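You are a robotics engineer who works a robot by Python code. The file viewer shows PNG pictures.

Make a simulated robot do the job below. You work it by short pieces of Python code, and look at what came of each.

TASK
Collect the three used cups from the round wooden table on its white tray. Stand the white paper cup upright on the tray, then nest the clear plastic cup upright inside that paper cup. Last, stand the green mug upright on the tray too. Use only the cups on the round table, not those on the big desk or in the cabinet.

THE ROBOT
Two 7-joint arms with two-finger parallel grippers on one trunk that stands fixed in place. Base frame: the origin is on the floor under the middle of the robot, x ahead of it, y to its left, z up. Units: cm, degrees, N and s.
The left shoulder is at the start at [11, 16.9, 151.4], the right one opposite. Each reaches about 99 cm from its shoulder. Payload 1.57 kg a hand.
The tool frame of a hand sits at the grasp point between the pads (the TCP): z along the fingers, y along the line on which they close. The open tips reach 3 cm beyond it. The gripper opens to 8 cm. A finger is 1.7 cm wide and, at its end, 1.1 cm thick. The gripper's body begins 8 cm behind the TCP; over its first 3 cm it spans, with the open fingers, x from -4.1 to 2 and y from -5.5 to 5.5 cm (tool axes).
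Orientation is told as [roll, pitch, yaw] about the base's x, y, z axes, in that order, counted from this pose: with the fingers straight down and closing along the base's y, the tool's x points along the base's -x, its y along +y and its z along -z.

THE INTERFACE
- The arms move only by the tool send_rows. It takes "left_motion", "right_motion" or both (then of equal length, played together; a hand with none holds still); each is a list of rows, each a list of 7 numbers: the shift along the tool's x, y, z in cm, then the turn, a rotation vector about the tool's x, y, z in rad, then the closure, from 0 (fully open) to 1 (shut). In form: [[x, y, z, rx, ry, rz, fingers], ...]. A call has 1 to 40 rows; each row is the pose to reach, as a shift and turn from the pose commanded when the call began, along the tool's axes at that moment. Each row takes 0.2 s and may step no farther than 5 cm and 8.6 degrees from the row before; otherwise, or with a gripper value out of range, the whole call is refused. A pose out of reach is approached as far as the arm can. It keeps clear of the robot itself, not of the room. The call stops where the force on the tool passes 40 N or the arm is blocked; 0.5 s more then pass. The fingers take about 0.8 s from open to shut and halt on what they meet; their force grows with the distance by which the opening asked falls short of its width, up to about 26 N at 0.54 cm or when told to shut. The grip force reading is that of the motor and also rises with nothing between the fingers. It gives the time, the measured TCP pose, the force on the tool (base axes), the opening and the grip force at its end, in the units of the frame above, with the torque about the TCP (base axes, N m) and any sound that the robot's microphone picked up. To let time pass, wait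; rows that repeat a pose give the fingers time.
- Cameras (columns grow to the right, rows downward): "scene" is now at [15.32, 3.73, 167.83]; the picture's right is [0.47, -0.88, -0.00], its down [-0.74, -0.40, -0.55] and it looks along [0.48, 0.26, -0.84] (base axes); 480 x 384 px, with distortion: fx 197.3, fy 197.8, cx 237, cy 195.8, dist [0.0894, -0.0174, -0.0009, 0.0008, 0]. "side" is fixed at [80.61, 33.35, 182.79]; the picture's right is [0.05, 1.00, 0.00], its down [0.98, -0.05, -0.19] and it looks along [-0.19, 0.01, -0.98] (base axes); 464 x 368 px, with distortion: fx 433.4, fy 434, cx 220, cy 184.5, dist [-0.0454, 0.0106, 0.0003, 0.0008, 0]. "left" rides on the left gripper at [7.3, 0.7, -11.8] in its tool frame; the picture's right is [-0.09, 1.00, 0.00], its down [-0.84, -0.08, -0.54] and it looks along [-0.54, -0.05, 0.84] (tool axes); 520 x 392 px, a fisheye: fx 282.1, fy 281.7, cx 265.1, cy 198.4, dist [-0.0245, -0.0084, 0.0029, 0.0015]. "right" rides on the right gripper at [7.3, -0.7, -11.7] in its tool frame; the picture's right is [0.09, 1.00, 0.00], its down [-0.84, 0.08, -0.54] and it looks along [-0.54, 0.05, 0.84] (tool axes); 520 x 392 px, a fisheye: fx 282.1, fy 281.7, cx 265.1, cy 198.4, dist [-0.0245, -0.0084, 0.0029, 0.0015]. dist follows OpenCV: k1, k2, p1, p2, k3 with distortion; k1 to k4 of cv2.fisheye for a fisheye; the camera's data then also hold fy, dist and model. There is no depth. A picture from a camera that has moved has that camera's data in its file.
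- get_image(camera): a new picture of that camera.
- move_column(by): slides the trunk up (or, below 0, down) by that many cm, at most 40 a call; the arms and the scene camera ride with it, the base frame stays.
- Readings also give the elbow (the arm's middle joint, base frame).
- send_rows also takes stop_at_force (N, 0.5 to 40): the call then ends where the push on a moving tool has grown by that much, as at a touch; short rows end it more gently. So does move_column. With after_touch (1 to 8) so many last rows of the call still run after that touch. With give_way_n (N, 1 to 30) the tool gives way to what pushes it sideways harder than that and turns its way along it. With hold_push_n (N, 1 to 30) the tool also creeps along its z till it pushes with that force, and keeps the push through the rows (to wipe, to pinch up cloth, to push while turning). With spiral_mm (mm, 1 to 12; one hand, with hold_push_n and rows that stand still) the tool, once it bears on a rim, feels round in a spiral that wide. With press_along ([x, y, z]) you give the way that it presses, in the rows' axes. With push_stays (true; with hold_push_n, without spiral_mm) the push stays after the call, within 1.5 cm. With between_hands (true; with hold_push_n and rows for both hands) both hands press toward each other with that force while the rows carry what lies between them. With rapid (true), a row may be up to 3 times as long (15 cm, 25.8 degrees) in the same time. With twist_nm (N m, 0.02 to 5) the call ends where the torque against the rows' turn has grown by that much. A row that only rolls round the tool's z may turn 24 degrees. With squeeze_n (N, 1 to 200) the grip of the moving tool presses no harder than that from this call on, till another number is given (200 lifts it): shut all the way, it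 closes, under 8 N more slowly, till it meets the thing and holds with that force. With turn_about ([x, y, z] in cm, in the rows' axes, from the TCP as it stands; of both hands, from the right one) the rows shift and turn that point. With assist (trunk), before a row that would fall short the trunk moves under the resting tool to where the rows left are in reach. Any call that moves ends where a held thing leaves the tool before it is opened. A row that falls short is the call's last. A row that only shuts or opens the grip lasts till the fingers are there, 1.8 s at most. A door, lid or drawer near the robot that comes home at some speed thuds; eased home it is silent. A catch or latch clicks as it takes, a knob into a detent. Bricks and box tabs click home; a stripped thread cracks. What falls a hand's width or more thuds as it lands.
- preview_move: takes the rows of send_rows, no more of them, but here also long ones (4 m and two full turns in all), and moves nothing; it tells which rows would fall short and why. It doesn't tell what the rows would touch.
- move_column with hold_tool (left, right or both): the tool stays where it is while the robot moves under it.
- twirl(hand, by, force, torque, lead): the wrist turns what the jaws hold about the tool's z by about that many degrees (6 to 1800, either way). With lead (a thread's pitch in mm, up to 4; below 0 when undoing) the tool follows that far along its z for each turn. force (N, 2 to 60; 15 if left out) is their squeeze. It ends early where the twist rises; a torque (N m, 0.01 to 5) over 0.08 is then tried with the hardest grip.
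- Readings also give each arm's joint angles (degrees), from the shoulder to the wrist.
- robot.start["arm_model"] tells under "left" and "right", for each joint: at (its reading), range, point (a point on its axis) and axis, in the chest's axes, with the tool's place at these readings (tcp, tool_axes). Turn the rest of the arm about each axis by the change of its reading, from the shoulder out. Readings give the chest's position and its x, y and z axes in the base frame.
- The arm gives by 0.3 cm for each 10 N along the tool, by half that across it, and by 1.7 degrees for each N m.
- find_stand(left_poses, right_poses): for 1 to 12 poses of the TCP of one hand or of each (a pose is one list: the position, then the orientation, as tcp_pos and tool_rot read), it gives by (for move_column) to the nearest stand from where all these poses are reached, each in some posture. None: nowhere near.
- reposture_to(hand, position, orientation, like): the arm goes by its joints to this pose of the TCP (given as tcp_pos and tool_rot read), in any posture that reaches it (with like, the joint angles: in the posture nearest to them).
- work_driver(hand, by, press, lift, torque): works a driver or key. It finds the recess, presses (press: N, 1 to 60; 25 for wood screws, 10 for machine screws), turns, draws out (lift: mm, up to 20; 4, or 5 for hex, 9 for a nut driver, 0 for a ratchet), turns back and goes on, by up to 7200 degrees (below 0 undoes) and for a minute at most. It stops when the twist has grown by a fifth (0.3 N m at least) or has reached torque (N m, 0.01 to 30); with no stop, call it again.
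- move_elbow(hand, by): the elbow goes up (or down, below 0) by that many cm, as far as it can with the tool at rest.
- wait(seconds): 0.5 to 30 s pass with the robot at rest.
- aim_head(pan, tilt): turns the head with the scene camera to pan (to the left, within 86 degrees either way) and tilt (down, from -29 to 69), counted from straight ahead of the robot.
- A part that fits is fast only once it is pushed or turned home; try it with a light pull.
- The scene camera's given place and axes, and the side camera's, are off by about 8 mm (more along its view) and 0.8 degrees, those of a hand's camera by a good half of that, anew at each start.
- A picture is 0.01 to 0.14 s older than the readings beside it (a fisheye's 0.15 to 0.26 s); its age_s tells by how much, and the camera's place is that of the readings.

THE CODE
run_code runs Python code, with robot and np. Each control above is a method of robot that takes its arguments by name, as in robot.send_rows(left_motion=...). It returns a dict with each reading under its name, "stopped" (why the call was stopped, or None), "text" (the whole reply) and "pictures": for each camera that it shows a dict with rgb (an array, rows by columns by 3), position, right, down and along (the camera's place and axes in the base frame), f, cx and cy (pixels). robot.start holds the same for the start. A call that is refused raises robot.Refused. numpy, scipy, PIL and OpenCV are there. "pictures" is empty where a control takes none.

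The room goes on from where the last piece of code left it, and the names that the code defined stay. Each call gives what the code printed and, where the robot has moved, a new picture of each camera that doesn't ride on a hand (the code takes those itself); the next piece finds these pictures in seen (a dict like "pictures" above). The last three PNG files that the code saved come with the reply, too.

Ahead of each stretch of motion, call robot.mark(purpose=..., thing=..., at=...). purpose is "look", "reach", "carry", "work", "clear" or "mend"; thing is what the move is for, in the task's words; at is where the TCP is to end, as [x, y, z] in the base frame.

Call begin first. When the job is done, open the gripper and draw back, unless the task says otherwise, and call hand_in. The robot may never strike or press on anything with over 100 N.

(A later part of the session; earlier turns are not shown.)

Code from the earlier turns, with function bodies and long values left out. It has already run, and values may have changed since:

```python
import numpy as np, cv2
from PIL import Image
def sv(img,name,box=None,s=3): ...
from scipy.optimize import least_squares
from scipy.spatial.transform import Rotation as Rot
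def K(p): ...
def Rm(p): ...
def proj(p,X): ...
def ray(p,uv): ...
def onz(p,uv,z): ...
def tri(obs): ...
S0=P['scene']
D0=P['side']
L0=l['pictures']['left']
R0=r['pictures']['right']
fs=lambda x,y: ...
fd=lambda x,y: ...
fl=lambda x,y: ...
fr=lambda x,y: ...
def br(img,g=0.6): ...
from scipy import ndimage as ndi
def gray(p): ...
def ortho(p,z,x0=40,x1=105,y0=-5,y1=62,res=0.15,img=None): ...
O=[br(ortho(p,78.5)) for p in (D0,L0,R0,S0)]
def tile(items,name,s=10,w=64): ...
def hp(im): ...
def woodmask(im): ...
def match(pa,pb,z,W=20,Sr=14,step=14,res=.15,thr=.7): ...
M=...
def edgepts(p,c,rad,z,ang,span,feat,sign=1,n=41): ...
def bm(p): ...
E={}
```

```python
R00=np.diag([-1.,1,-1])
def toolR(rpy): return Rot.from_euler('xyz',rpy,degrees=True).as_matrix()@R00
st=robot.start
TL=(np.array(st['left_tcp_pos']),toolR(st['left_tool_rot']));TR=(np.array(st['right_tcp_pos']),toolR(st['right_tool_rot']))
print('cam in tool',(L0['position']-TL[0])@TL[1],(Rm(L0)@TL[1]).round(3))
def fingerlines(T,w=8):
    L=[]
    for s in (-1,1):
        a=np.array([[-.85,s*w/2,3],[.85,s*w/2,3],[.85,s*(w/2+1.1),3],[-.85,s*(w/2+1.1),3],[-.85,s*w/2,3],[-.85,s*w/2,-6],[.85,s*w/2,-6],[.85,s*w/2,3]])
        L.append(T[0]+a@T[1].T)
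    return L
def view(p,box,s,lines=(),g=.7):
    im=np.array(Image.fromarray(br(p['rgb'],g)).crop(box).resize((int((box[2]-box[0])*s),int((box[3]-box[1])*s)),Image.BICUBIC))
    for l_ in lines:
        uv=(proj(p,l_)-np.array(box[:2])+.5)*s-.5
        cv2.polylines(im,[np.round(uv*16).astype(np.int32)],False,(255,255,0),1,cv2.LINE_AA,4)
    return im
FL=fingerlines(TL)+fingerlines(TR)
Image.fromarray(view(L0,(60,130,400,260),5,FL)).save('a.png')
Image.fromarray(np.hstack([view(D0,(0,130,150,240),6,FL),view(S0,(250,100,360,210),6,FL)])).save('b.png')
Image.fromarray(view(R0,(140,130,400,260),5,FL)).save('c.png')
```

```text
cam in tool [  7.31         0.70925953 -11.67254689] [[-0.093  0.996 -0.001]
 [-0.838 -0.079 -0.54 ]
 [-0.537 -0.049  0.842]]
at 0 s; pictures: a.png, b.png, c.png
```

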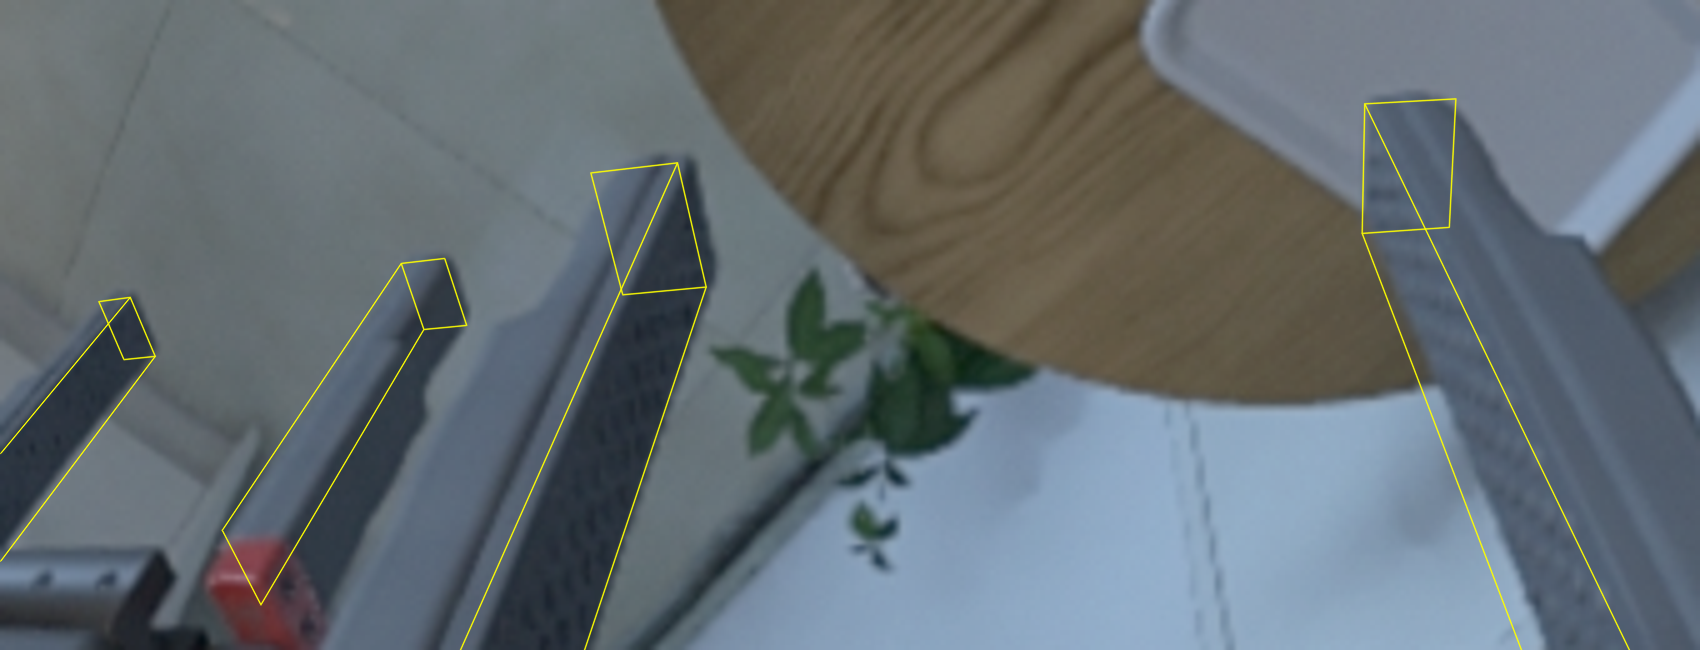

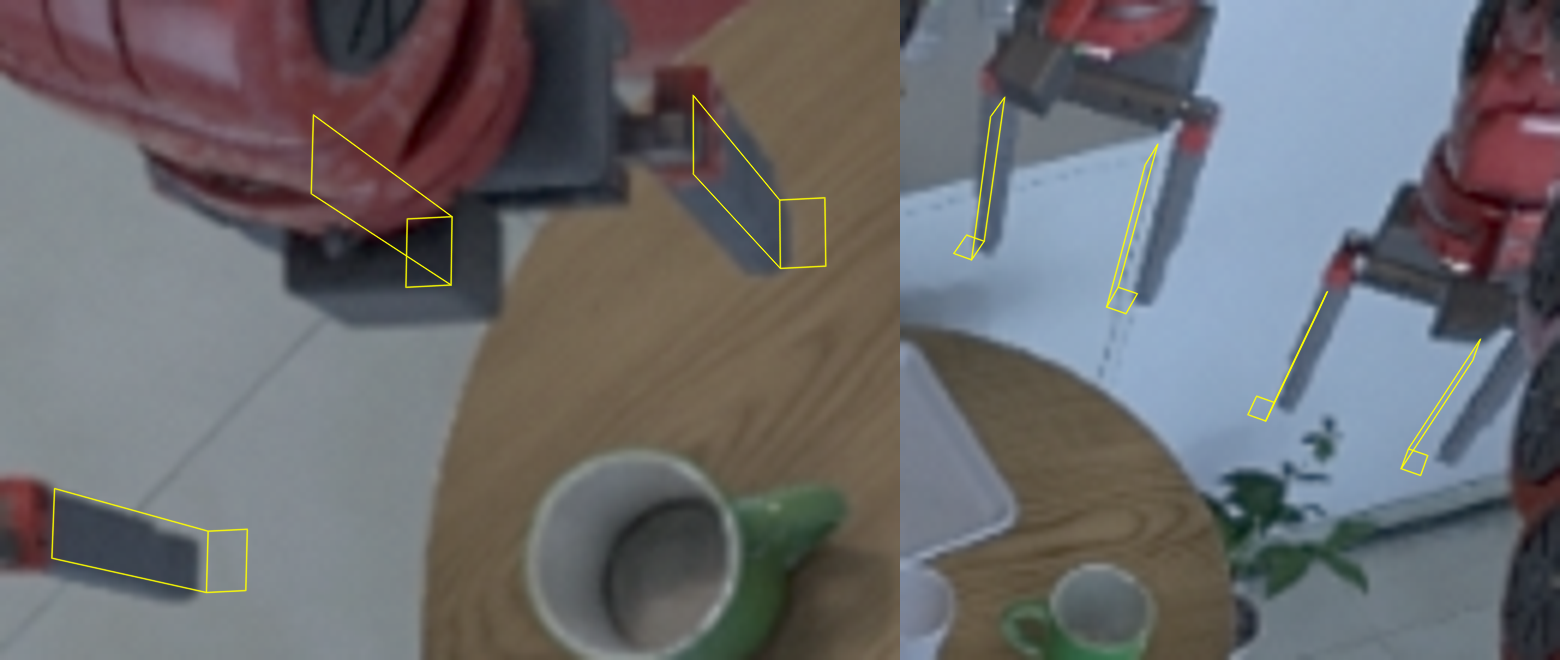

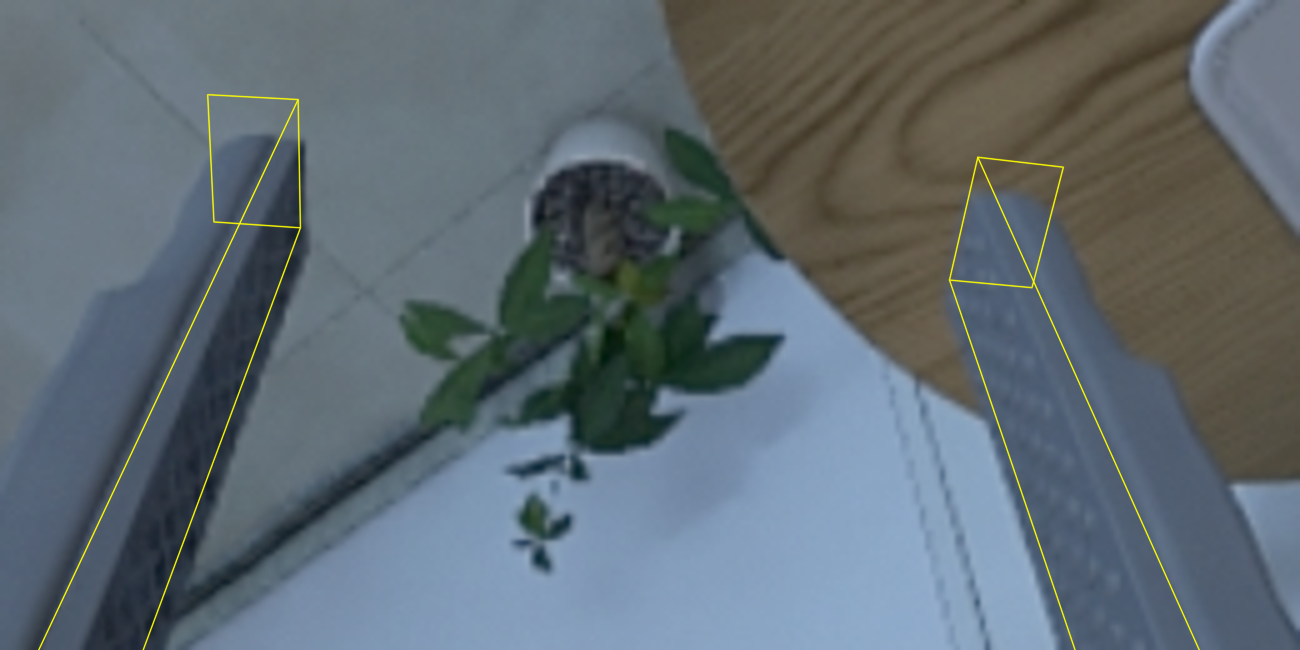

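```python
CAM={'D0':(D0,'side'),'L0':(L0,'left'),'R0':(R0,'right'),'S0':(S0,'scene')}
cn=['side','left','right','scene']
def corr(p,e):
    q=dict(p);R=Rm(p);q['position']=p['position']+e[:3]@R
    R2=Rot.from_rotvec(np.radians(e[3:])).as_matrix()@R
    q['right'],q['down'],q['along']=R2;return q
def cp(u0,v0,s,pts,ox=0): return np.array([(u0+(x-ox+.5)/s-.5,v0+(y+.5)/s-.5) for x,y in pts])
tl=lambda T,a:T[0]+T[1]@np.array(a,float)
KN=[('L0',tl(TL,(.85,-4,3)),cp(60,130,5,[(692,158)])[0],1.),('L0',tl(TL,(.85,4,3)),cp(60,130,5,[(1368,98)])[0],1.),
    ('R0',tl(TR,(.85,-4,3)),cp(140,130,5,[(303,138)])[0],1.),('R0',tl(TR,(.85,4,3)),cp(140,130,5,[(972,188)])[0],1.),
    ('L0',tl(TR,(.85,-4,3)),cp(60,130,5,[(135,295)])[0],1.5),('L0',tl(TR,(.85,4.6,3)),cp(60,130,5,[(440,259)])[0],2),
    ('D0',tl(TL,(0,4.6,3)),cp(0,130,6,[(790,241)])[0],1.5),('D0',tl(TR,(0,4.6,3)),cp(0,130,6,[(197,570)])[0],1.5),
    ('S0',tl(TL,(0,4.35,3)),cp(250,100,6,[(990,246)],900)[0],.7),('S0',tl(TL,(0,-4.35,3)),cp(250,100,6,[(1145,299)],900)[0],.7),
    ('S0',tl(TR,(0,4.35,3)),cp(250,100,6,[(1287,406)],900)[0],.7),('S0',tl(TR,(0,-4.35,3)),cp(250,100,6,[(1443,458)],900)[0],.7)]
# outline points: (cup,kind,cam,uv)
OB=[('paper','rim','D0',cp(261,168,9,[(340,86),(440,113),(505,190),(523,265),(500,360),(430,420),(350,439),(170,250),(200,165),(260,110)])),
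('paper','rim','L0',cp(401,48,9,[(980,152),(1060,180),(1110,250),(1127,340),(1105,440),(1050,500),(990,516),(920,495),(858,420),(842,320),(865,225)],576)),
('paper','rim','S0',cp(172,144,9,[(1460,196),(1505,210),(1521,245),(1500,290),(1440,308),(1390,295),(1378,255),(1400,212)],1152)),
('paper','bot','L0',cp(401,48,9,[(663,240),(672,195),(705,160),(672,285)],576)),
('paper','bot','S0',cp(172,144,9,[(1470,407),(1440,398),(1503,394)],1152)),
('paper','bot','D0',cp(261,168,9,[(164,330),(180,385),(225,421)])),
('plastic','rim','D0',cp(137,163,9,[(277,139),(380,181),(421,283),(380,386),(277,428),(175,386),(133,283),(175,181)])),
('plastic','rim','L0',cp(262,31,9,[(920,123),(1050,172),(1108,300),(1060,425),(930,477),(795,422),(742,295),(795,170)],576)),
('plastic','rim','R0',cp(384,31,9,[(1530,127),(1645,183),(1703,325),(1665,460),(1555,516),(1440,462),(1376,310),(1420,178)],1152)),
('plastic','bot','R0',cp(384,31,9,[(1251,255),(1265,200),(1305,165),(1270,315)],1152)),
('plastic','bot','S0',np.array([fs(490,498),fs(472,491),fs(508,490)])),
('mug','rim','D0',np.array([fd(*a) for a in[(195,402),(133,466),(197,533),(258,468),(150,420),(151,514)]])),
('mug','rim','L0',cp(170,0,4,[(140,410),(232,496),(319,410),(228,327),(165,470),(295,468),(165,352)])),
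('mug','rim','R0',cp(250,0,4,[(276,330),(380,443),(484,335),(375,232),(310,412),(455,408),(450,265)])),
('mug','rim','S0',np.array([fs(*a) for a in[(680,384),(735,430),(685,469),(629,425)]])),
('mug','bot','R0',cp(250,0,4,[(240,298),(255,252),(295,225)])),
('mug','bot','S0',np.array([fs(*a) for a in[(665,526),(635,513),(698,516)]])),
]
cups=['paper','plastic','mug']
x0=np.r_[np.zeros(24),70,28.5,30,78.5, 65.9,51,4.2,89.3,2.7, 63.2,22.5,3.5,87.1,2.3, 69.1,9,4,88.1,3.8]
def cams(x): return {k:corr(p,x[6*cn.index(c):6*cn.index(c)+6]) for k,(p,c) in CAM.items()}
def pxs(p,X): return np.linalg.norm(X-p['position'],axis=1)/p['f']
def res(x):
    C=cams(x);r=[];tx,ty,tr,tz=x[24:28]
    for i,c in enumerate(cn):
        k=1 if c in('side','scene') else .55
        r+=[x[6*i:6*i+3]/(k*np.array([.5,.5,.8])),x[6*i+3:6*i+6]/(k*.55)]
    for (a,b),m in M.items():
        if not m: continue
        Xa=onz(C[a],[q[0] for q in m],tz);Xb=onz(C[b],[q[1] for q in m],tz)
        r.append(np.einsum('nij,nj->ni',np.array([q[2] for q in m]),(Xa-Xb)[:,:2]).ravel()/(.25 if b=='S0' else .1))
    for k,uv in E.items():
        X=onz(C[k],uv,tz);r.append((np.hypot(X[:,0]-tx,X[:,1]-ty)-tr)/(pxs(C[k],X)*1.2))
    for k,X,uv,s in KN: r.append((proj(C[k],X)[0]-uv)/s)
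    for cu,kind,k,uv in OB:
        c=x[28+5*cups.index(cu):][:5];X=onz(C[k],uv,c[3] if kind=='rim' else tz+.1)
        r.append((np.hypot(X[:,0]-c[0],X[:,1]-c[1])-(c[2] if kind=='rim' else c[4]))/(pxs(C[k],X)*.8))
    return np.concatenate(r)
sol=least_squares(res,x0,loss='soft_l1');xs=sol.x
sd=np.sqrt(np.diag(np.linalg.inv(sol.jac.T@sol.jac)))
np.set_printoptions(suppress=True,precision=2,linewidth=150)
print(xs[:24].reshape(4,6));print('table',xs[24:28],sd[24:28]);print(xs[28:].reshape(3,5));print(sd[28:].reshape(3,5));print(np.sqrt((res(xs)**2).mean()))
C=cams(xs)
for k,X,uv,s in KN: print(k,proj(C[k],X)[0]-uv)
for pts in ([('S0',fs(430,400)),('D0',fd(541,432)),('L0',fl(570,133)),('R0',fr(1627,155))],[('S0',fs(596,338)),('D0',fd(392,632)),('L0',fl(491,237)),('R0',fr(1527,245))],[('S0',fs(487,162)),('D0',fd(685,853)),('R0',fr(1616,361))],[('S0',fs(333,213)),('D0',fd(831,652)),('L0',fl(695,243)),('R0',fr(1697,290))],[('D0',(254.5,336)),('R0',(499.5,300.5))]):
    print(tri([(C[k],uv) for k,uv in pts]))
```

```text
[[ 0.1  -0.18  1.72  0.07 -0.35 -0.24]
 [-0.17  0.09 -0.27  0.02 -0.18  0.06]
 [ 0.11 -0.5  -0.54  0.56  0.45 -0.25]
 [-0.02 -0.25  1.37 -0.08  0.83 -0.57]]
table [70.07 29.08 30.31 78.29] [0.15 0.2  0.19 0.32]
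[[65.7  51.85  4.19 89.24  2.85]
 [63.07 23.25  3.59 86.39  2.3 ]
 [68.83  9.72  3.92 87.63  3.73]]
[[0.17 0.31 0.05 0.29 0.11]
 [0.11 0.14 0.04 0.28 0.09]
 [0.1  0.09 0.05 0.31 0.1 ]]
0.5543162362581034
L0 [ 0.06 -0.32]
L0 [0.17 0.38]
R0 [ 1.04 -0.36]
R0 [-0.51 -0.02]
L0 [ 0.35 -0.62]
L0 [-1.62 -0.71]
D0 [-3.55 -0.81]
D0 [-2.7   0.74]
S0 [-0.08 -0.16]
S0 [-0.73 -0.73]
S0 [ 0.71 -0.  ]
S0 [ 0.22 -0.19]
(array([67. , 30.9, 79.3]), [array([-0.3, -0.2]), array([-0.3,  0.7]), array([-0.5,  0.2]), array([ 0.1, -1. ])])
(array([79.7, 20.6, 79.8]), [array([-0.1, -0.4]), array([-0.2,  0.8]), array([-0.4, -0.4]), array([-0. , -1.2])])
(array([94.2, 38.8, 80.4]), [array([-0.4, -0.3]), array([-0.2, -1. ]), array([-1.3,  0.3])])
(array([82.1, 49.5, 79.5]), [array([-0. , -0.4]), array([ 0.4, -1.7]), array([0. , 0.2]), array([-1.3,  0.3])])
(array([ 90.9,  38.6, 109.7]), [array([-0.3,  0.7]), array([ 0.5, -0.5])])
at 0 s; pictures: none, as the robot has not moved
```

```python
def Rhl(head,lean,side=0): return Rot.from_euler('z',head,degrees=True).as_matrix()@Rot.from_euler('y',-lean,degrees=True).as_matrix()@Rot.from_euler('x',side,degrees=True).as_matrix()@R00
def rpy(R): return Rot.from_matrix(R@R00.T).as_euler('xyz',degrees=True)
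def pose(p,R): return [float(a) for a in np.r_[p,rpy(R)]]
print(Rhl(30,45)[:,2],rpy(Rhl(30,45)))
Lp=[pose((65.2,51.5,84.5),Rhl(30,45)),pose((83.2,38.3,84.8),Rhl(22,45)),pose((63,23.2,86.5),Rhl(15,45)),pose((83,38.3,100),Rhl(20,45)),pose((83,38.3,91),Rhl(20,45))]
Rp=[pose((70.3,6.1,87.5),Rhl(22,0)),pose((79.6,27.6,88),Rhl(38,0))]
Rp2=[pose((70.3,6.1,87.5),Rhl(22,20)),pose((79.6,27.6,88),Rhl(38,20))]
print(robot.find_stand(left_poses=Lp)['text'])
print(robot.find_stand(right_poses=Rp)['text'])
print(robot.find_stand(right_poses=Rp2)['text'])
print(robot.find_stand(left_poses=Lp,right_poses=Rp2)['text'])
```

```text
[ 0.61  0.35 -0.71] [  0. -45.  30.]
by: -40.0
by: None
by: None
by: None
at 0 s; pictures: scene, side
```

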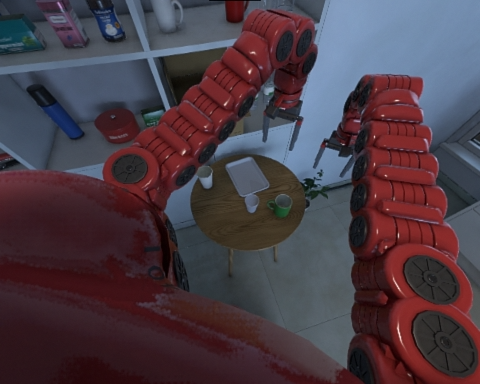

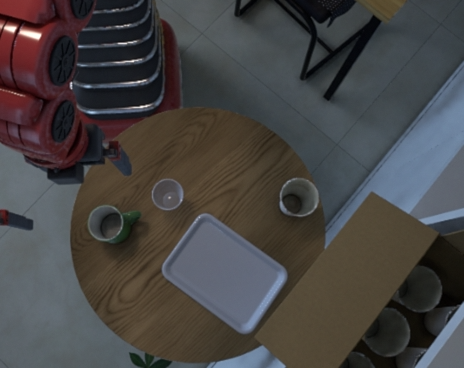

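```python
def fsd(hand,p,R):
    t=robot.find_stand(**{hand+'_poses':[pose(p,R)]}); return t.get('by',t['text'])
for nm,p,h in [('paper',(65.2,51.5,84.5),30),('far',(83.2,38.3,84.8),18),('near',(77.3,30.7,84.8),12),('plastic',(63,23.2,86.5),8),('farhigh',(83,38.3,100),18),('mugL',(70.3,6.1,87.5),0)]:
    print(nm,[(le,fsd('left',p,Rhl(h,le))) for le in (0,15,30,45,60)])
for nm,p,h in [('mug',(70.3,6.1,87.5),22),('mugplace',(79.6,27.6,88),33),('mugplace2',(74,28.6,88),35)]:
    print(nm,[(le,fsd('right',p,Rhl(h,le))) for le in (0,15,30,45,60)])
```

```text
paper [(0, None), (15, -30.0), (30, -20.0), (45, -20.0), (60, -20.0)]
far [(0, None), (15, None), (30, None), (45, -40.0), (60, -40.0)]
near [(0, None), (15, -40.0), (30, -30.0), (45, -20.0), (60, -20.0)]
plastic [(0, -10.0), (15, -10.0), (30, -10.0), (45, 0.0), (60, -10.0)]
farhigh [(0, None), (15, None), (30, None), (45, -20.0), (60, -20.0)]
mugL [(0, None), (15, -20.0), (30, -10.0), (45, -10.0), (60, -10.0)]
mug [(0, None), (15, -30.0), (30, -20.0), (45, -10.0), (60, -20.0)]
mugplace [(0, None), (15, None), (30, None), (45, None), (60, None)]
mugplace2 [(0, None), (15, None), (30, None), (45, None), (60, -20.0)]
at 0 s; pictures: scene, side
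```

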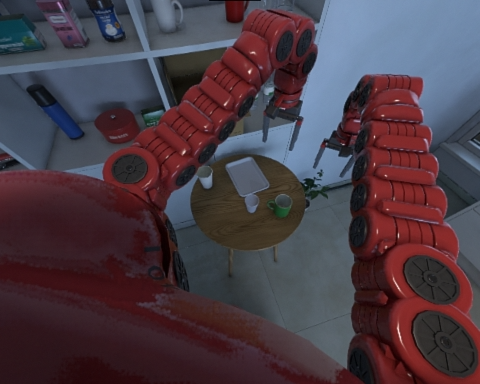

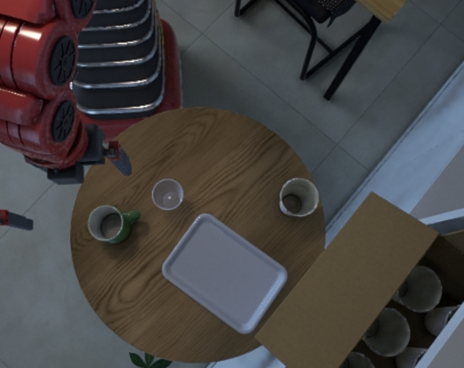

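```python
print('plant top',tri([(C['S0'],fs(903,260)),(C['R0'],fr(1305,402)),(C['L0'],fl(399,402))]))
print('low cabinet foot',onz(C['R0'],[fr(1058,325),fr(890,500)],0))
print('desk corner',onz(C['D0'],[(385,22)],74))
tc=np.array([80.75,34.95]);ua=np.radians(51.2);U=np.array([np.cos(ua),np.sin(ua)]);V=np.array([-U[1],U[0]])
def trayview(p,z=78.8,res=.05):
    u,v=np.meshgrid(np.arange(-15,15,res),np.arange(-11,11,res))
    X=np.c_[tc+u.reshape(-1,1)*U+v.reshape(-1,1)*V,np.full(u.size,z)]
    uv=proj(p,X).astype(np.float32).reshape(u.shape+(2,));im=br(cv2.remap(p['rgb'],uv[...,0],uv[...,1],cv2.INTER_CUBIC))
    for a in (-10,-5,0,5,10):
        for b in (-5,0,5): cv2.drawMarker(im,(int((a+15)/res),int((b+11)/res)),(255,255,0),0,8)
    return im
Image.fromarray(np.hstack([trayview(C['D0']),trayview(C['R0'])])).save('a.png')
from scipy.interpolate import PchipInterpolator, CubicSpline
last=robot.start
def cur(hand): return np.array(last[hand+'_tcp_pos'],float),toolR(last[hand+'_tool_rot'])
def mkrows(hand,wps,g0,v=3.,w=5.5,n=None,start=None,ease=(True,True)):
    p0,R0_=start or cur(hand)
    P_=np.array([np.zeros(3)]+[(np.array(a[0],float)-p0)@R0_ for a in wps])
    Q=np.array([np.zeros(3)]+[Rot.from_matrix(R0_.T@a[1]).as_rotvec() for a in wps])
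    G=np.array([g0]+[a[2] for a in wps],float)
    sp=np.array([a[3] if len(a)>3 else v for a in wps])
    d=np.maximum(np.maximum(np.linalg.norm(np.diff(P_,axis=0),axis=1)/sp,np.degrees(np.linalg.norm(np.diff(Q,axis=0),axis=1))/w),.3)
    s=np.r_[0,np.cumsum(d)]
    Pb=P_@R0_.T
    f=PchipInterpolator(s,np.c_[Pb,Q,G])
    N=n or int(np.ceil(s[-1]+1.2*sum(ease)))
    t=(np.arange(N)+.5); vel=np.ones(N)
    if ease[0]: vel*=np.minimum(1,t/2.4)
    if ease[1]: vel*=np.minimum(1,t[::-1]/2.4)
    ss=np.cumsum(vel)/vel.sum()*s[-1]
    Y=f(ss);Y[:,:3]=Y[:,:3]@R0_;Y[:,6]=np.clip(Y[:,6],0,1)
    return Y.round(4).tolist()
Rg=Rhl(30,50);pre=np.array([65.7,51.85,84.0])-13*Rg[:,2]
print(pre)
rl=mkrows('left',[(pre+[0,0,40],Rg,0)],0)
rr=mkrows('right',[((66,-20,118),Rhl(-8,0),0)],0,n=len(rl))
print(len(rl));print(robot.preview_move(left_motion=rl,right_motion=rr)['text'])
up=np.array([0,0,40.])
seq=[(pre+up,Rg,0),(np.array([65.1,51.5,84.6])+up,Rg,0),(np.array([66,50,89])+up,Rg,0),(np.array([81.6,39.4,89])+up,Rhl(20,50),0),(np.array([81.6,39.4,85])+up,Rhl(20,50),0),(np.array([72,36,94])+up,Rhl(20,50),0),(np.array([56,22,94])+up,Rhl(10,50),0),(np.array([62,23,87])+up,Rhl(10,50),0),(np.array([64,24,99])+up,Rhl(10,50),0),(np.array([81,39,100])+up,Rhl(20,50),0),(np.array([81,39,92])+up,Rhl(20,50),0),(np.array([70,30,98])+up,Rhl(15,45),0),(np.array([66,6,94])+up,Rhl(-3,28),0),(np.array([68.5,6,87])+up,Rhl(-3,28),0),(np.array([68.5,6,91])+up,Rhl(-3,28),0),(np.array([79.3,26.7,91])+up,Rhl(17,28),0),(np.array([79.3,26.7,87])+up,Rhl(17,28),0)]
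p0,R0_=cur('left')
rows=[np.r_[(a[0]-p0)@R0_,Rot.from_matrix(R0_.T@a[1]).as_rotvec(),0].tolist() for a in seq]
print(robot.preview_move(left_motion=rows)['text'])
```

```text
plant top (array([136.8,  -3.1,  42.5]), [array([-0.2, -0.1]), array([-0.3, -0.1]), array([-0.1,  0.1])])
low cabinet foot [[ 149.41  -93.82    0.  ]
 [ 338.36 -348.06    0.  ]]
desk corner [[16.07 83.25 74.  ]]
[57.08 46.87 92.36]
14
left hand would fall short: row 3, 4, 5, 6, 7, 8, 9, 10, 11, 12, 13, 14 (row 3: joint 3, 6 at its end (1 is at the shoulder); short by 1.2 cm and 2.0 degrees; another posture of the arm reaches the last pose; with assist the robot looks for a place from which the rows are in reach)
left hand would fall short: row 1, 2, 3, 4, 7, 8, 13, 14, 15, 16 (row 1: joint 3, 6 at its end (1 is at the shoulder); short by 28.3 cm and 52.0 degrees; another posture of the arm reaches the last pose; with assist the robot looks for a place from which the rows are in reach)
at 0 s; pictures: scene, side, a.png
```

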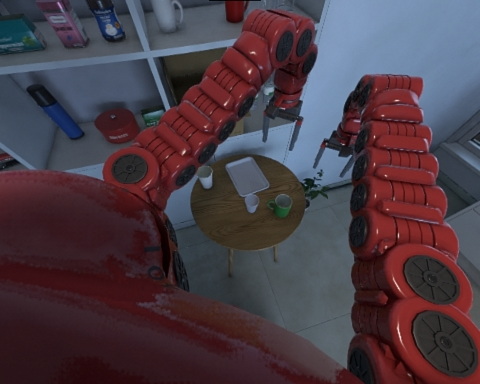

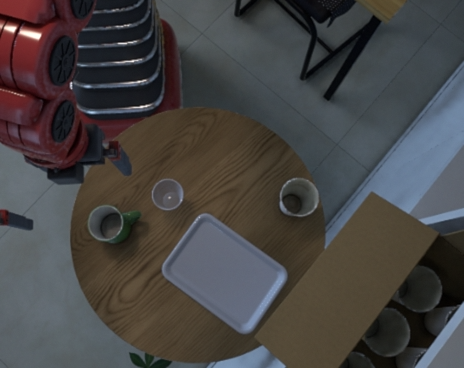

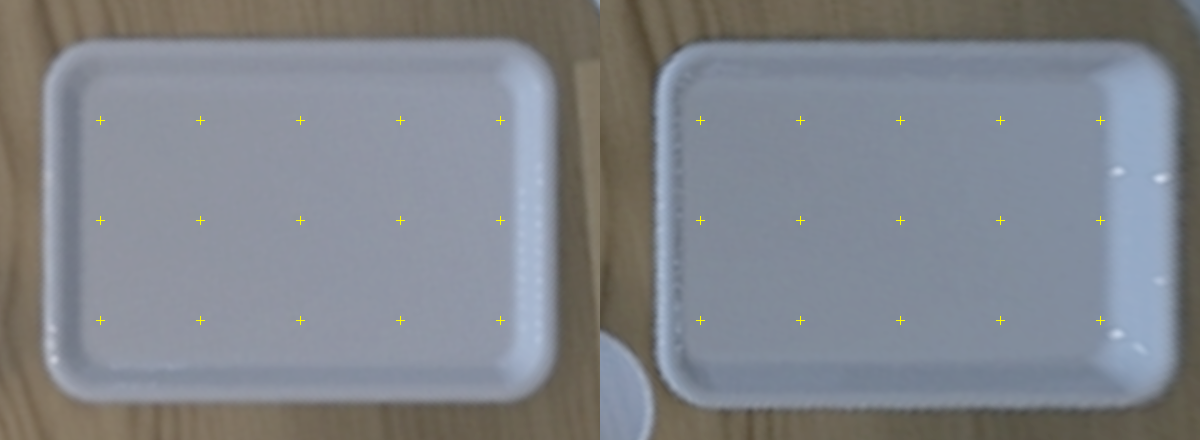

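```python
def rx(a):c,s=np.cos(a),np.sin(a);return np.array([[1,0,0],[0,c,-s],[0,s,c]])
def ry(a):c,s=np.cos(a),np.sin(a);return np.array([[c,0,s],[0,1,0],[-s,0,c]])
def rz(a):c,s=np.cos(a),np.sin(a);return np.array([[c,-s,0],[s,c,0],[0,0,1]])
def fk(q,dz=0,hand='left'):
    q=np.radians(q);sg=1 if hand=='left' else -1
    p=np.array([11.06,16.9*sg,151.5+dz]);R=rz(sg*q[0]);pts=[p]
    def go(l):
        nonlocal p; p=p-l*R[:,2];pts.append(p)
    go(8.43)
    for l_ in (5.79,5.79,5.76): R=R@ry(-q[1]);go(l_)
    for l_ in (5.76,5.76): R=R@rx(sg*q[2]);go(l_)
    for l_ in (5.76,5.76,5.76,5.75): R=R@ry(-q[3]);go(l_)
    R=R@rz(sg*q[4]);go(5.53)
    for l_ in (5.73,5.73,6.0): R=R@ry(-q[5]);go(l_)
    R=R@rz(sg*q[6]);go(15.5)
    return p,R@R00,np.array(pts)
for h in ('left','right'):
    p,R,pts=fk(st['arm_model'][h]['at'],0,h);print(p,rpy(R),pts[9],st[h+'_tcp_pos'],st[h+'_elbow'])
lo,hi=np.array(st['arm_model']['left']['range']).T
def ik(p,R,dz,q0,wt=.003,m=1.5):
    def f(q):
        a,B,_=fk(q,dz);return np.r_[a-p,np.degrees(Rot.from_matrix(B@R.T).as_rotvec())*.5,wt*(q-q0)*[1,3,2,4,1,3,1]]
    s=least_squares(f,np.clip(q0,lo+m+.01,hi-m-.01),bounds=(lo+m,hi-m));return s.x,np.linalg.norm(s.fun[:6])
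def clear(pts):
    a=pts[:15];d=np.maximum(np.hypot(a[:,0]-70,a[:,1]-29.1)-30.3,0);return np.hypot(d,np.maximum(a[:,2]-78.3,0)).min()
key=[('pre',(57,47,92.4),30,50),('paper',(65.1,51.5,84.6),30,50),('far',(81.6,39.4,85),18,50),('far55',(81.6,39.4,85),18,55),('far60',(81.6,39.4,85),18,60),('farhi',(81,39,100),18,55),('plpre',(55,22,93),8,50),('pl',(62,23,87),8,50),('plhi',(63,23,99),8,50),('mugpre',(66,6,94),-5,30),('mug',(68.5,6,87),-5,30),('mugpl',(79.3,26.7,87),12,30),('mugpl35',(79.3,26.7,87),12,35)]
for dz in (-20,-25,-30,-35):
    print(dz)
    for nm,p,h,le in key:
        q,e=ik(np.array(p),Rhl(h,le),dz,np.array([h,20,0,8,0,-15,0.]));print('  ',nm,q.round(0),round(e,2),'clr',clear(fk(q,dz)[2]).round(1),fk(q,dz)[2][9].round())
```

```text
[ 65.16  16.93 125.  ] [-0.02 -0.15  0.  ] [ 47.07  23.41 146.46] [65.5, 16.97, 124.63] [46.81, 23.49, 146.52]
[ 71.14  -1.08 115.14] [-0.01 -0.14  0.02] [ 52.18  -6.08 141.31] [71.5, -1.1, 114.61] [52.1, -6.26, 141.17]
-20
   pre [ 36.   6.   1.  34.   7. -34.  -1.] 0.0 clr 19.1 [29. 31. 94.]
   paper [ 33.  10.   1.  24.   5. -24.  -3.] 0.0 clr 16.0 [33. 32. 93.]
   far [ 18.  18.  -0.  12.  -0. -18.   1.] 0.0 clr 16.7 [45. 28. 99.]
   far55 [ 18.  16.  -0.  13.  -1. -16.   1.] 0.0 clr 15.6 [44. 27. 97.]
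   far60 [ 18.  15.  -0.  14.  -1. -14.   1.] 0.0 clr 14.4 [43. 27. 96.]
   farhi [ 17.  18.  -0.  19.  -1. -26.   0.] 0.0 clr 23.7 [ 46.  28. 104.]
   plpre [ -1.   6. -34.  35. -64. -27. -41.] 6.38 clr 23.9 [ 31.   3. 103.]
   pl [  6.   2.  -1.  34.  -2. -31.   0.] 0.0 clr 17.6 [28. 18. 90.]
   plhi [  4.  10. -34.  35. -65. -31. -45.] 0.3 clr 30.6 [ 35.   5. 107.]
   mugpre [ -1.  13. -25.  27. -52. -37. -18.] 0.01 clr 27.5 [ 38.   2. 105.]
   mug [-11.  12.  -3.  26.  -9. -37.   3.] 0.0 clr 19.5 [40.  9. 98.]
   mugpl [  8.  20.  -1.  14.  -3. -29.   4.] 0.0 clr 22.1 [ 48.  22. 104.]
   mugpl35 [  8.  18.  -1.  16.  -4. -28.   4.] 0.0 clr 21.4 [ 47.  21. 102.]
-25
   pre [ 36.   8.   5.  35.  14. -37.   6.] 0.01 clr 17.2 [30. 34. 92.]
   paper [ 33.  11.   1.  25.   5. -28.  -2.] 0.0 clr 13.2 [34. 33. 90.]
   far [ 18.  18.  -0.  15.  -0. -21.   0.] 0.0 clr 16.7 [45. 28. 96.]
   far55 [ 18.  17.  -0.  16.  -0. -19.   0.] 0.0 clr 15.2 [44. 27. 94.]
   far60 [ 18.  16.  -0.  16.  -1. -17.   1.] 0.0 clr 13.8 [43. 27. 92.]
   farhi [ 17.  20.  -0.  19.  -1. -28.   0.] 0.0 clr 20.8 [ 47.  28. 103.]
   plpre [ -2.  11. -34.  35. -78. -31. -42.] 7.02 clr 26.0 [ 34.   3. 103.]
   pl [  4.   6. -31.  35. -49. -29. -41.] 0.05 clr 18.7 [32.  6. 96.]
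   plhi [  3.  14. -34.  35. -73. -33. -46.] 0.25 clr 27.6 [ 36.   5. 106.]
   mugpre [  6.  15. -33.  26. -65. -37. -20.] 0.01 clr 26.6 [ 38.   2. 105.]
   mug [ -2.  14. -17.  26. -36. -37. -10.] 0.01 clr 19.9 [40.  5. 98.]
   mugpl [  8.  21.  -1.  15.  -4. -32.   4.] 0.0 clr 21.3 [ 49.  22. 102.]
   mugpl35 [  8.  19.  -1.  17.  -4. -31.   4.] 0.0 clr 19.2 [48. 21. 99.]
-30
   pre [ 37.  12.  18.  34.  44. -37.  26.] 0.01 clr 20.1 [28. 40. 94.]
   paper [ 33.  12.   1.  27.   5. -31.  -1.] 0.0 clr 10.8 [36. 34. 88.]
   far [ 18.  19.  -0.  16.  -0. -24.   0.] 0.0 clr 13.7 [46. 28. 94.]
   far55 [ 18.  18.  -0.  17.  -0. -22.   0.] 0.0 clr 11.9 [45. 28. 92.]
   far60 [ 18.  16.  -0.  18.  -1. -20.   0.] 0.0 clr 10.4 [44. 27. 90.]
   farhi [ 17.  22.  -0.  19.  -1. -30.   0.] 0.0 clr 18.3 [ 48.  28. 101.]
   plpre [ -2.  16. -34.  35. -89. -34. -46.] 6.58 clr 25.4 [ 35.   3. 104.]
   pl [  4.   9. -34.  35. -63. -30. -45.] 0.98 clr 18.7 [34.  5. 96.]
   plhi [  2.  17. -28.  35. -72. -37. -44.] 0.01 clr 22.2 [ 38.   6. 103.]
   mugpre [  4.  17. -34.  26. -70. -37. -20.] 2.1 clr 24.0 [ 38.   1. 102.]
   mug [  6.  16. -28.  25. -52. -37. -14.] 0.01 clr 19.9 [40.  4. 98.]
   mugpl [  8.  23.  -1.  16.  -4. -34.   4.] 0.0 clr 18.3 [ 50.  22. 100.]
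   mugpl35 [  8.  21.  -1.  18.  -4. -33.   3.] 0.0 clr 16.3 [48. 21. 98.]
-35
   pre [ 36.  15.  24.  34.  59. -37.  33.] 0.01 clr 21.0 [27. 42. 95.]
   paper [ 34.  14.   1.  27.   5. -34.  -1.] 0.0 clr 8.4 [37. 35. 86.]
   far [ 18.  21.  -0.  17.  -0. -27.   0.] 0.0 clr 11.2 [47. 28. 92.]
   far55 [ 18.  19.  -0.  18.  -0. -25.   0.] 0.0 clr 9.2 [46. 28. 90.]
   far60 [ 18.  18.  -0.  19.  -0. -23.   0.] 0.0 clr 7.4 [45. 28. 88.]
   farhi [ 17.  25.  -0.  18.  -1. -31.   0.] 0.0 clr 16.4 [ 48.  29. 100.]
   plpre [ -3.  20. -34.  35. -98. -36. -50.] 5.31 clr 22.2 [ 36.   3. 103.]
   pl [  3.  13. -34.  35. -72. -32. -45.] 1.2 clr 19.0 [36.  5. 95.]
   plhi [  7.  20. -34.  34. -82. -37. -44.] 0.01 clr 20.2 [ 38.   6. 103.]
   mugpre [  2.  18. -34.  26. -73. -37. -21.] 4.48 clr 21.4 [37. -0. 99.]
   mug [ 13.  17. -34.  23. -60. -37. -13.] 0.67 clr 18.4 [40.  4. 97.]
   mugpl [  9.  25.  -1.  16.  -4. -36.   4.] 0.0 clr 15.9 [50. 22. 99.]
   mugpl35 [  8.  23.  -1.  18.  -4. -35.   3.] 0.0 clr 13.7 [49. 21. 96.]
at 0 s; pictures: none, as the robot has not moved
```

```python
def ik(p,R,dz,q0,hand='left',wt=.003,m=1.5):
    def f(q):
        a,B,_=fk(q,dz,hand);return np.r_[a-p,np.degrees(Rot.from_matrix(B@R.T).as_rotvec())*.5,wt*(q-q0)*[1,3,2,4,1,3,1]]
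    s=least_squares(f,np.clip(q0,lo+m+.01,hi-m-.01),bounds=(lo+m,hi-m));return s.x,np.linalg.norm(s.fun[:6])
key=[('pre',(57,47,92.4),30,50),('paper',(65.1,51.5,84.6),30,50),('far',(81.6,39.4,85),18,50),('farhi',(81,39,100),18,50),('plpre',(56,22,93),8,45),('pl',(62,23,87),8,45),('plhi',(63,23,97),8,45),('mugpre',(66,6,94),-5,30),('mug',(68.5,6,87),-5,30),('mugpl',(79.3,26.7,87),12,30)]
keyR=[('mugpre',(68,5,93),22,30),('mug',(70.3,6,87),22,30),('mug45',(70.3,6,87),22,45),('mugpl20',(80,27.2,87),33,20),('mugpl30',(80,27.2,87),33,30),('mugpl40',(80,27.2,87),33,40),('mugpl50',(80,27.2,87),33,50)]
for dz in (-10,-15,-20):
    print(dz)
    for nm,p,h,le in key:
        q,e=ik(np.array(p),Rhl(h,le),dz,np.array([h,20,0,8,0,-15,0.]));print('  ',nm,q.round(0),round(e,2),'clr',clear(fk(q,dz)[2]).round(1),fk(q,dz)[2][9].round())
    for nm,p,h,le in keyR:
        q,e=ik(np.array(p),Rhl(h,le),dz,np.array([-h,20,0,8,0,-15,0.]),'right');print('  R',nm,q.round(0),round(e,2))
```

```text
-10
   pre [ 35.   3.   2.  30.   6. -27.  -2.] 0.0 clr 24.1 [26. 28. 99.]
   paper [ 33.   9.   1.  18.   5. -17.  -4.] 0.0 clr 16.3 [32. 31. 99.]
   far [17. 21.  0.  2. -1. -7.  1.] 0.01 clr 16.7 [ 46.  28. 108.]
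   farhi [ 17.  17.  -0.  16.  -1. -22.   1.] 0.0 clr 31.2 [ 45.  27. 110.]
   plpre [  4.   0. -34.  35. -46. -25. -46.] 0.89 clr 25.2 [ 27.   5. 107.]
   pl [  6.   1.  -1.  30.  -2. -26.   1.] 0.0 clr 19.7 [27. 18. 97.]
   plhi [  6.   4.  -1.  34.  -3. -34.   0.] 0.0 clr 25.6 [ 31.  19. 102.]
   mugpre [-12.  10.  -3.  27. -10. -36.   3.] 0.0 clr 27.5 [ 37.   9. 105.]
   mug [-10.  10.  -2.  23.  -8. -30.   5.] 0.0 clr 22.1 [ 38.  10. 103.]
   mugpl [  8.  20.  -0.   9.  -3. -21.   5.] 0.0 clr 22.1 [ 48.  22. 110.]
  R mugpre [-21.  13.   0.  23.   1. -33.  -1.] 0.0
  R mug [-21.  14.   0.  17.   1. -27.  -1.] 0.0
  R mug45 [-21.  10.   0.  20.   1. -22.  -1.] 0.0
  R mugpl20 [-33.  26.   0.  -1.   0. -15.  -1.] 11.38
  R mugpl30 [-33.  26.   0.  -1.   0. -12.  -1.] 9.07
  R mugpl40 [-33.  25.   0.  -1.   1.  -9.  -1.] 7.17
  R mugpl50 [-33.  24.   0.  -1.   1.  -5.  -2.] 5.83
-15
   pre [ 35.   4.   2.  32.   6. -30.  -1.] 0.0 clr 21.9 [27. 29. 96.]
   paper [ 33.   9.   1.  21.   5. -21.  -3.] 0.0 clr 16.3 [33. 32. 96.]
   far [ 18.  18.   0.   9.  -0. -13.   1.] 0.0 clr 16.7 [ 45.  28. 103.]
   farhi [ 17.  19.  -0.  17.  -1. -25.   1.] 0.0 clr 28.1 [ 46.  28. 108.]
   plpre [  2.   4. -34.  35. -57. -27. -43.] 3.18 clr 24.8 [ 30.   4. 105.]
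   pl [  6.   2.  -1.  32.  -2. -30.   1.] 0.0 clr 19.7 [28. 18. 94.]
   plhi [  5.   6.  -3.  35.  -8. -37.  -4.] 0.01 clr 22.4 [ 33.  18. 100.]
   mugpre [ -7.  11. -15.  28. -34. -37. -11.] 0.01 clr 27.2 [ 38.   5. 105.]
   mug [-11.  11.  -3.  25.  -8. -34.   4.] 0.0 clr 22.1 [ 39.  10. 100.]
   mugpl [  8.  19.  -1.  12.  -3. -26.   5.] 0.0 clr 22.1 [ 48.  22. 107.]
  R mugpre [-21.  14.   0.  24.   1. -36.  -1.] 0.0
  R mug [-21.  14.   0.  20.   1. -30.  -1.] 0.0
  R mug45 [-21.  10.   0.  23.   1. -25.  -1.] 0.0
  R mugpl20 [-33.  28.   0.  -0.   0. -17.  -0.] 10.25
  R mugpl30 [-33.  27.   0.  -1.   0. -14.  -1.] 7.76
  R mugpl40 [-33.  26.   0.  -1.   1. -10.  -1.] 5.63
  R mugpl50 [-33.  26.   0.  -1.   1.  -6.  -1.] 4.02
-20
   pre [ 36.   6.   1.  34.   7. -34.  -1.] 0.0 clr 19.1 [29. 31. 94.]
   paper [ 33.  10.   1.  24.   5. -24.  -3.] 0.0 clr 16.0 [33. 32. 93.]
   far [ 18.  18.  -0.  12.  -0. -18.   1.] 0.0 clr 16.7 [45. 28. 99.]
   farhi [ 17.  20.  -0.  18.  -1. -27.   0.] 0.0 clr 25.3 [ 47.  28. 106.]
   plpre [  1.   8. -34.  35. -69. -30. -42.] 4.53 clr 25.6 [ 33.   4. 105.]
   pl [  6.   3.  -1.  34.  -2. -34.   0.] 0.0 clr 17.2 [30. 19. 92.]
   plhi [  3.  10. -19.  35. -44. -37. -30.] 0.01 clr 23.3 [ 36.  10. 101.]
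   mugpre [ -1.  13. -25.  27. -52. -37. -18.] 0.01 clr 27.5 [ 38.   2. 105.]
   mug [-11.  12.  -3.  26.  -9. -37.   3.] 0.0 clr 19.5 [40.  9. 98.]
   mugpl [  8.  20.  -1.  14.  -3. -29.   4.] 0.0 clr 22.1 [ 48.  22. 104.]
  R mugpre [-31.  16.  14.  24.  25. -37.   9.] 0.01
  R mug [-21.  15.   0.  21.   1. -34.  -1.] 0.0
  R mug45 [-21.  11.   0.  25.   1. -29.  -1.] 0.0
  R mugpl20 [-33.  29.   0.  -0.   0. -19.  -0.] 9.44
  R mugpl30 [-33.  29.   0.  -1.   0. -16.  -1.] 6.79
  R mugpl40 [-33.  28.   0.  -1.   0. -12.  -1.] 4.46
  R mugpl50 [-33.  27.   0.  -1.   1.  -8.  -1.] 2.58
at 0 s; pictures: none, as the robot has not moved
```

```python
def show(r_,hands=('left',)):
    global last; last=r_
    print('t',r_['t'],'stopped',r_['stopped'],'chest',r_.get('chest position'),{k:v for k,v in r_.items() if 'sound' in k})
    for h in hands: print({k[len(h)+1:]:v for k,v in r_.items() if k.startswith(h+'_')})
robot.mark(purpose='reach',thing='white paper cup',at=[65.1,51.5,84.6])
r_=robot.move_column(by=-14);show(r_,('left','right'))
L1=robot.get_image(camera='left')['pictures']['left'];R1=robot.get_image(camera='right')['pictures']['right']
TL1=cur('left');TR1=cur('right')
Rg=Rhl(30,48);pre=np.array([65.7,51.85,84.0])-12*Rg[:,2]
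rl=mkrows('left',[(pre,Rg,0)],0)
rr=mkrows('right',[((67,-21,104),Rhl(-5,5),0)],0,n=len(rl))
print(pre,len(rl));print(robot.preview_move(left_motion=rl,right_motion=rr)['text'])
seq=[(pre,Rg,0),(np.array([65.1,51.5,84.6]),Rg,0),(np.array([66,50,89]),Rg,0),(np.array([81.6,39.4,89]),Rhl(20,48),0),(np.array([81.6,39.4,85]),Rhl(20,48),0),(np.array([72,36,94]),Rhl(20,48),0),(np.array([57,22,93]),Rhl(8,40),0),(np.array([62,23,87]),Rhl(8,40),0),(np.array([64,24,98]),Rhl(10,40),0),(np.array([81,39,100]),Rhl(20,40),0),(np.array([81,39,92]),Rhl(20,40),0),(np.array([72,30,98]),Rhl(15,40),0),(np.array([66,6,94]),Rhl(-3,28),0),(np.array([68.5,6,87]),Rhl(-3,28),0),(np.array([68.5,6,91]),Rhl(-3,28),0),(np.array([79.3,26.7,91]),Rhl(17,28),0),(np.array([79.3,26.7,87]),Rhl(17,28),0)]
p0,R0_=cur('left')
rows=[np.r_[(a[0]-p0)@R0_,Rot.from_matrix(R0_.T@a[1]).as_rotvec(),0].tolist() for a in seq]
print(robot.preview_move(left_motion=rows)['text'])
sv(br(np.hstack([L1['rgb'],R1['rgb']]),.7),'c.png',None,1.7)
```

```text
t 2.3 stopped None chest [0.54, 0.1, 129.04] {}
{'tcp_pos': [65.37, 16.99, 110.65], 'tool_rot': [-0.2, 0.1, 0.0], 'wrist_force': [0.0, -0.1, 0.1], 'ft_torque': [0.02, -0.01, 0.02], 'grip_width': 8.0, 'finger_force': 0.1, 'joint angles': [48.4, 35.9, -30.3, 5.4, 17.6, -39.7, 19.7], 'elbow': [46.89, 23.73, 132.62]}
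{'tcp_pos': [71.43, -1.14, 100.78], 'tool_rot': [-0.1, 0.2, 0.0], 'wrist_force': [0.0, -0.5, -1.0], 'ft_torque': [0.0, -0.02, -0.01], 'grip_width': 7.98, 'finger_force': 0.1, 'joint angles': [-14.7, 32.8, -0.1, 0.7, -0.1, -33.7, 14.8], 'elbow': [52.23, -6.18, 127.6]}
[57.98 47.39 92.03] 15
left hand would fall short: row 3, 4, 5, 6, 7, 8, 9, 10, 11, 12, 13, 14, 15 (row 3: joint 3, 6 at its end (1 is at the shoulder); short by 1.9 cm and 3.0 degrees; another posture of the arm reaches the last pose; with assist the robot looks for a place from which the rows are in reach)
left hand would fall short: row 1, 2, 3, 4 (row 1: joint 3, 6 at its end (1 is at the shoulder); short by 33.0 cm and 51.0 degrees; another posture of the arm reaches the last pose; with assist the robot looks for a place from which the rows are in reach)
at 2 s; pictures: scene, side, c.png
```

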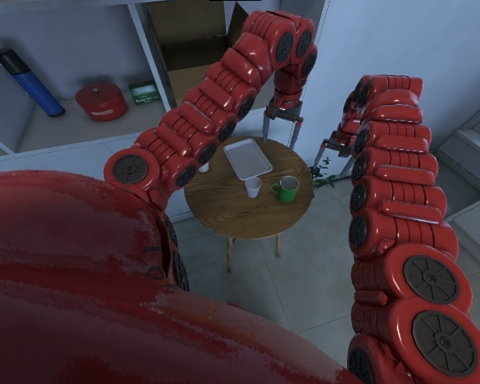

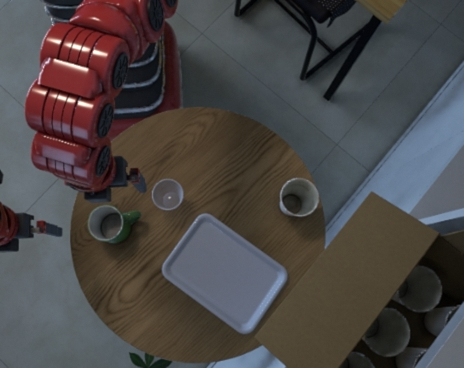

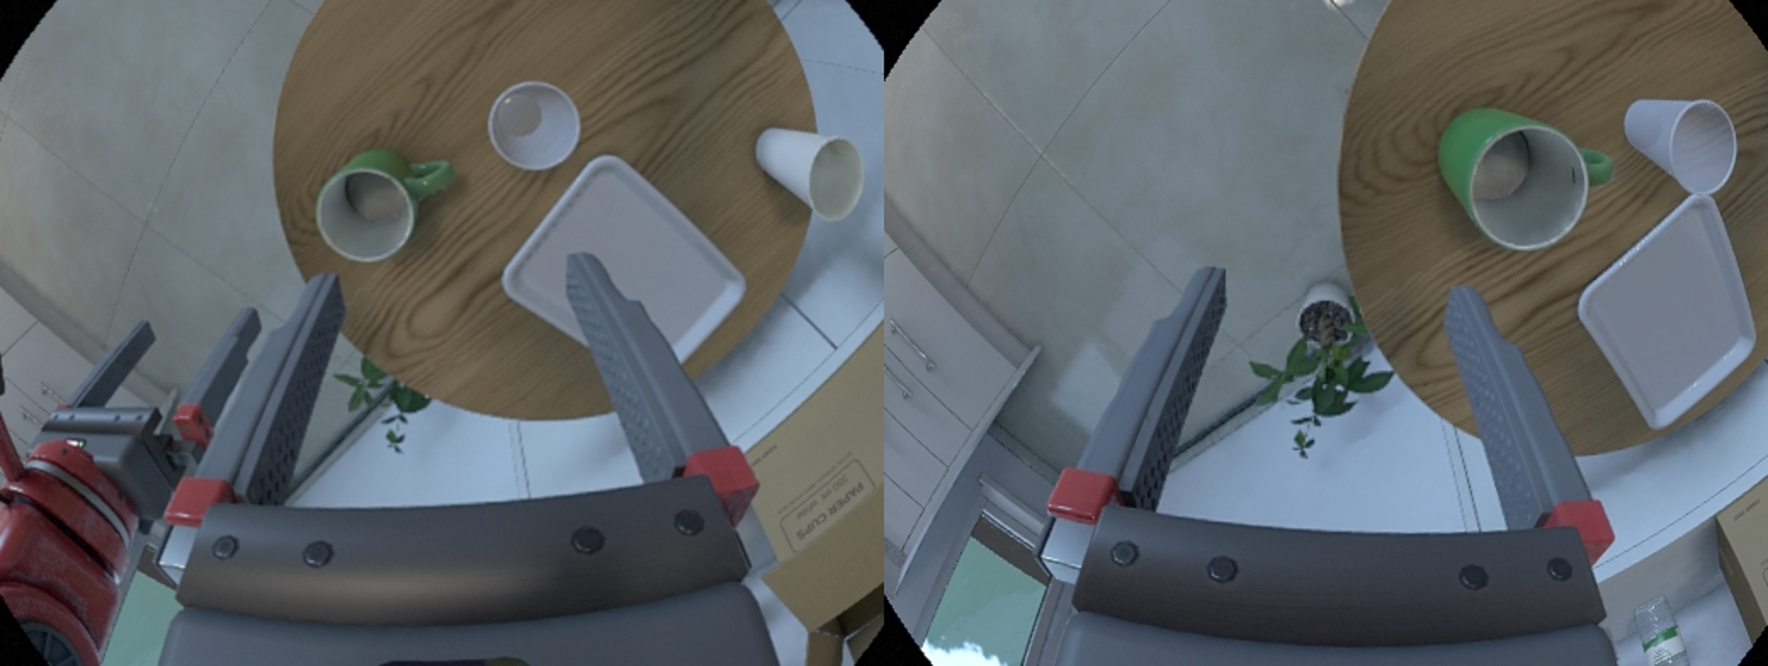

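```python
dz=-14
q0=np.array(last['left_joint angles']);qg,e=ik(pre,Rg,dz,np.array([30,20,0,8,0,-15,0.]));print(qg,e)
off=cur('left')[0]-fk(q0,dz)[0]
wps=[]
for t in np.linspace(0,1,9)[1:]:
    p,R,pts=fk(q0+(qg-q0)*t,dz);wps.append((p+off*(1-t),R,0));print(p+off*(1-t),rpy(R),pts[9],pts[13],clear(pts).round(1))
rl=mkrows('left',wps,0)
rr=mkrows('right',[((67,-21,104),Rhl(-5,5),0)],0,n=len(rl))
print(len(rl));print(robot.preview_move(left_motion=rl,right_motion=rr)['text'])
```

```text
[ 34.44   5.19   1.46  30.66   5.77 -30.05  -1.39] 0.004067340931457131
[ 70.08  17.65 111.63] [-11.35  -9.75   3.13] [ 47.66  26.3  129.28] [ 66.13  21.56 132.62] 45.6
[ 73.71  20.98 111.32] [-20.47 -17.59  10.59] [ 47.58  28.95 125.07] [ 66.21  27.14 130.7 ] 41.9
[ 75.68  26.22 109.2 ] [-26.92 -23.45  20.26] [ 46.62  30.99 120.  ] [ 65.04  32.62 126.94] 37.4
[ 75.48  32.32 105.45] [-29.87 -28.    29.92] [ 44.66  32.24 114.53] [ 62.47  37.16 122.03] 32.9
[ 73.01  38.22 100.88] [-28.8  -32.4   37.48] [ 41.69  32.63 109.14] [ 58.63  40.25 116.88] 28.5
[68.67 43.07 96.57] [-23.58 -37.44  41.13] [ 37.82  32.24 104.29] [ 53.95  41.64 112.28] 24.7
[63.3  46.26 93.46] [-14.06 -43.02  39.13] [ 33.26  31.21 100.31] [ 48.95  41.32 108.74] 22.8
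[57.98 47.39 92.03] [ -0. -48.  30.] [28.29 29.72 97.42] [ 44.14  39.4  106.41] 22.3
22
every row is in reach
at 2 s; pictures: scene, side
```

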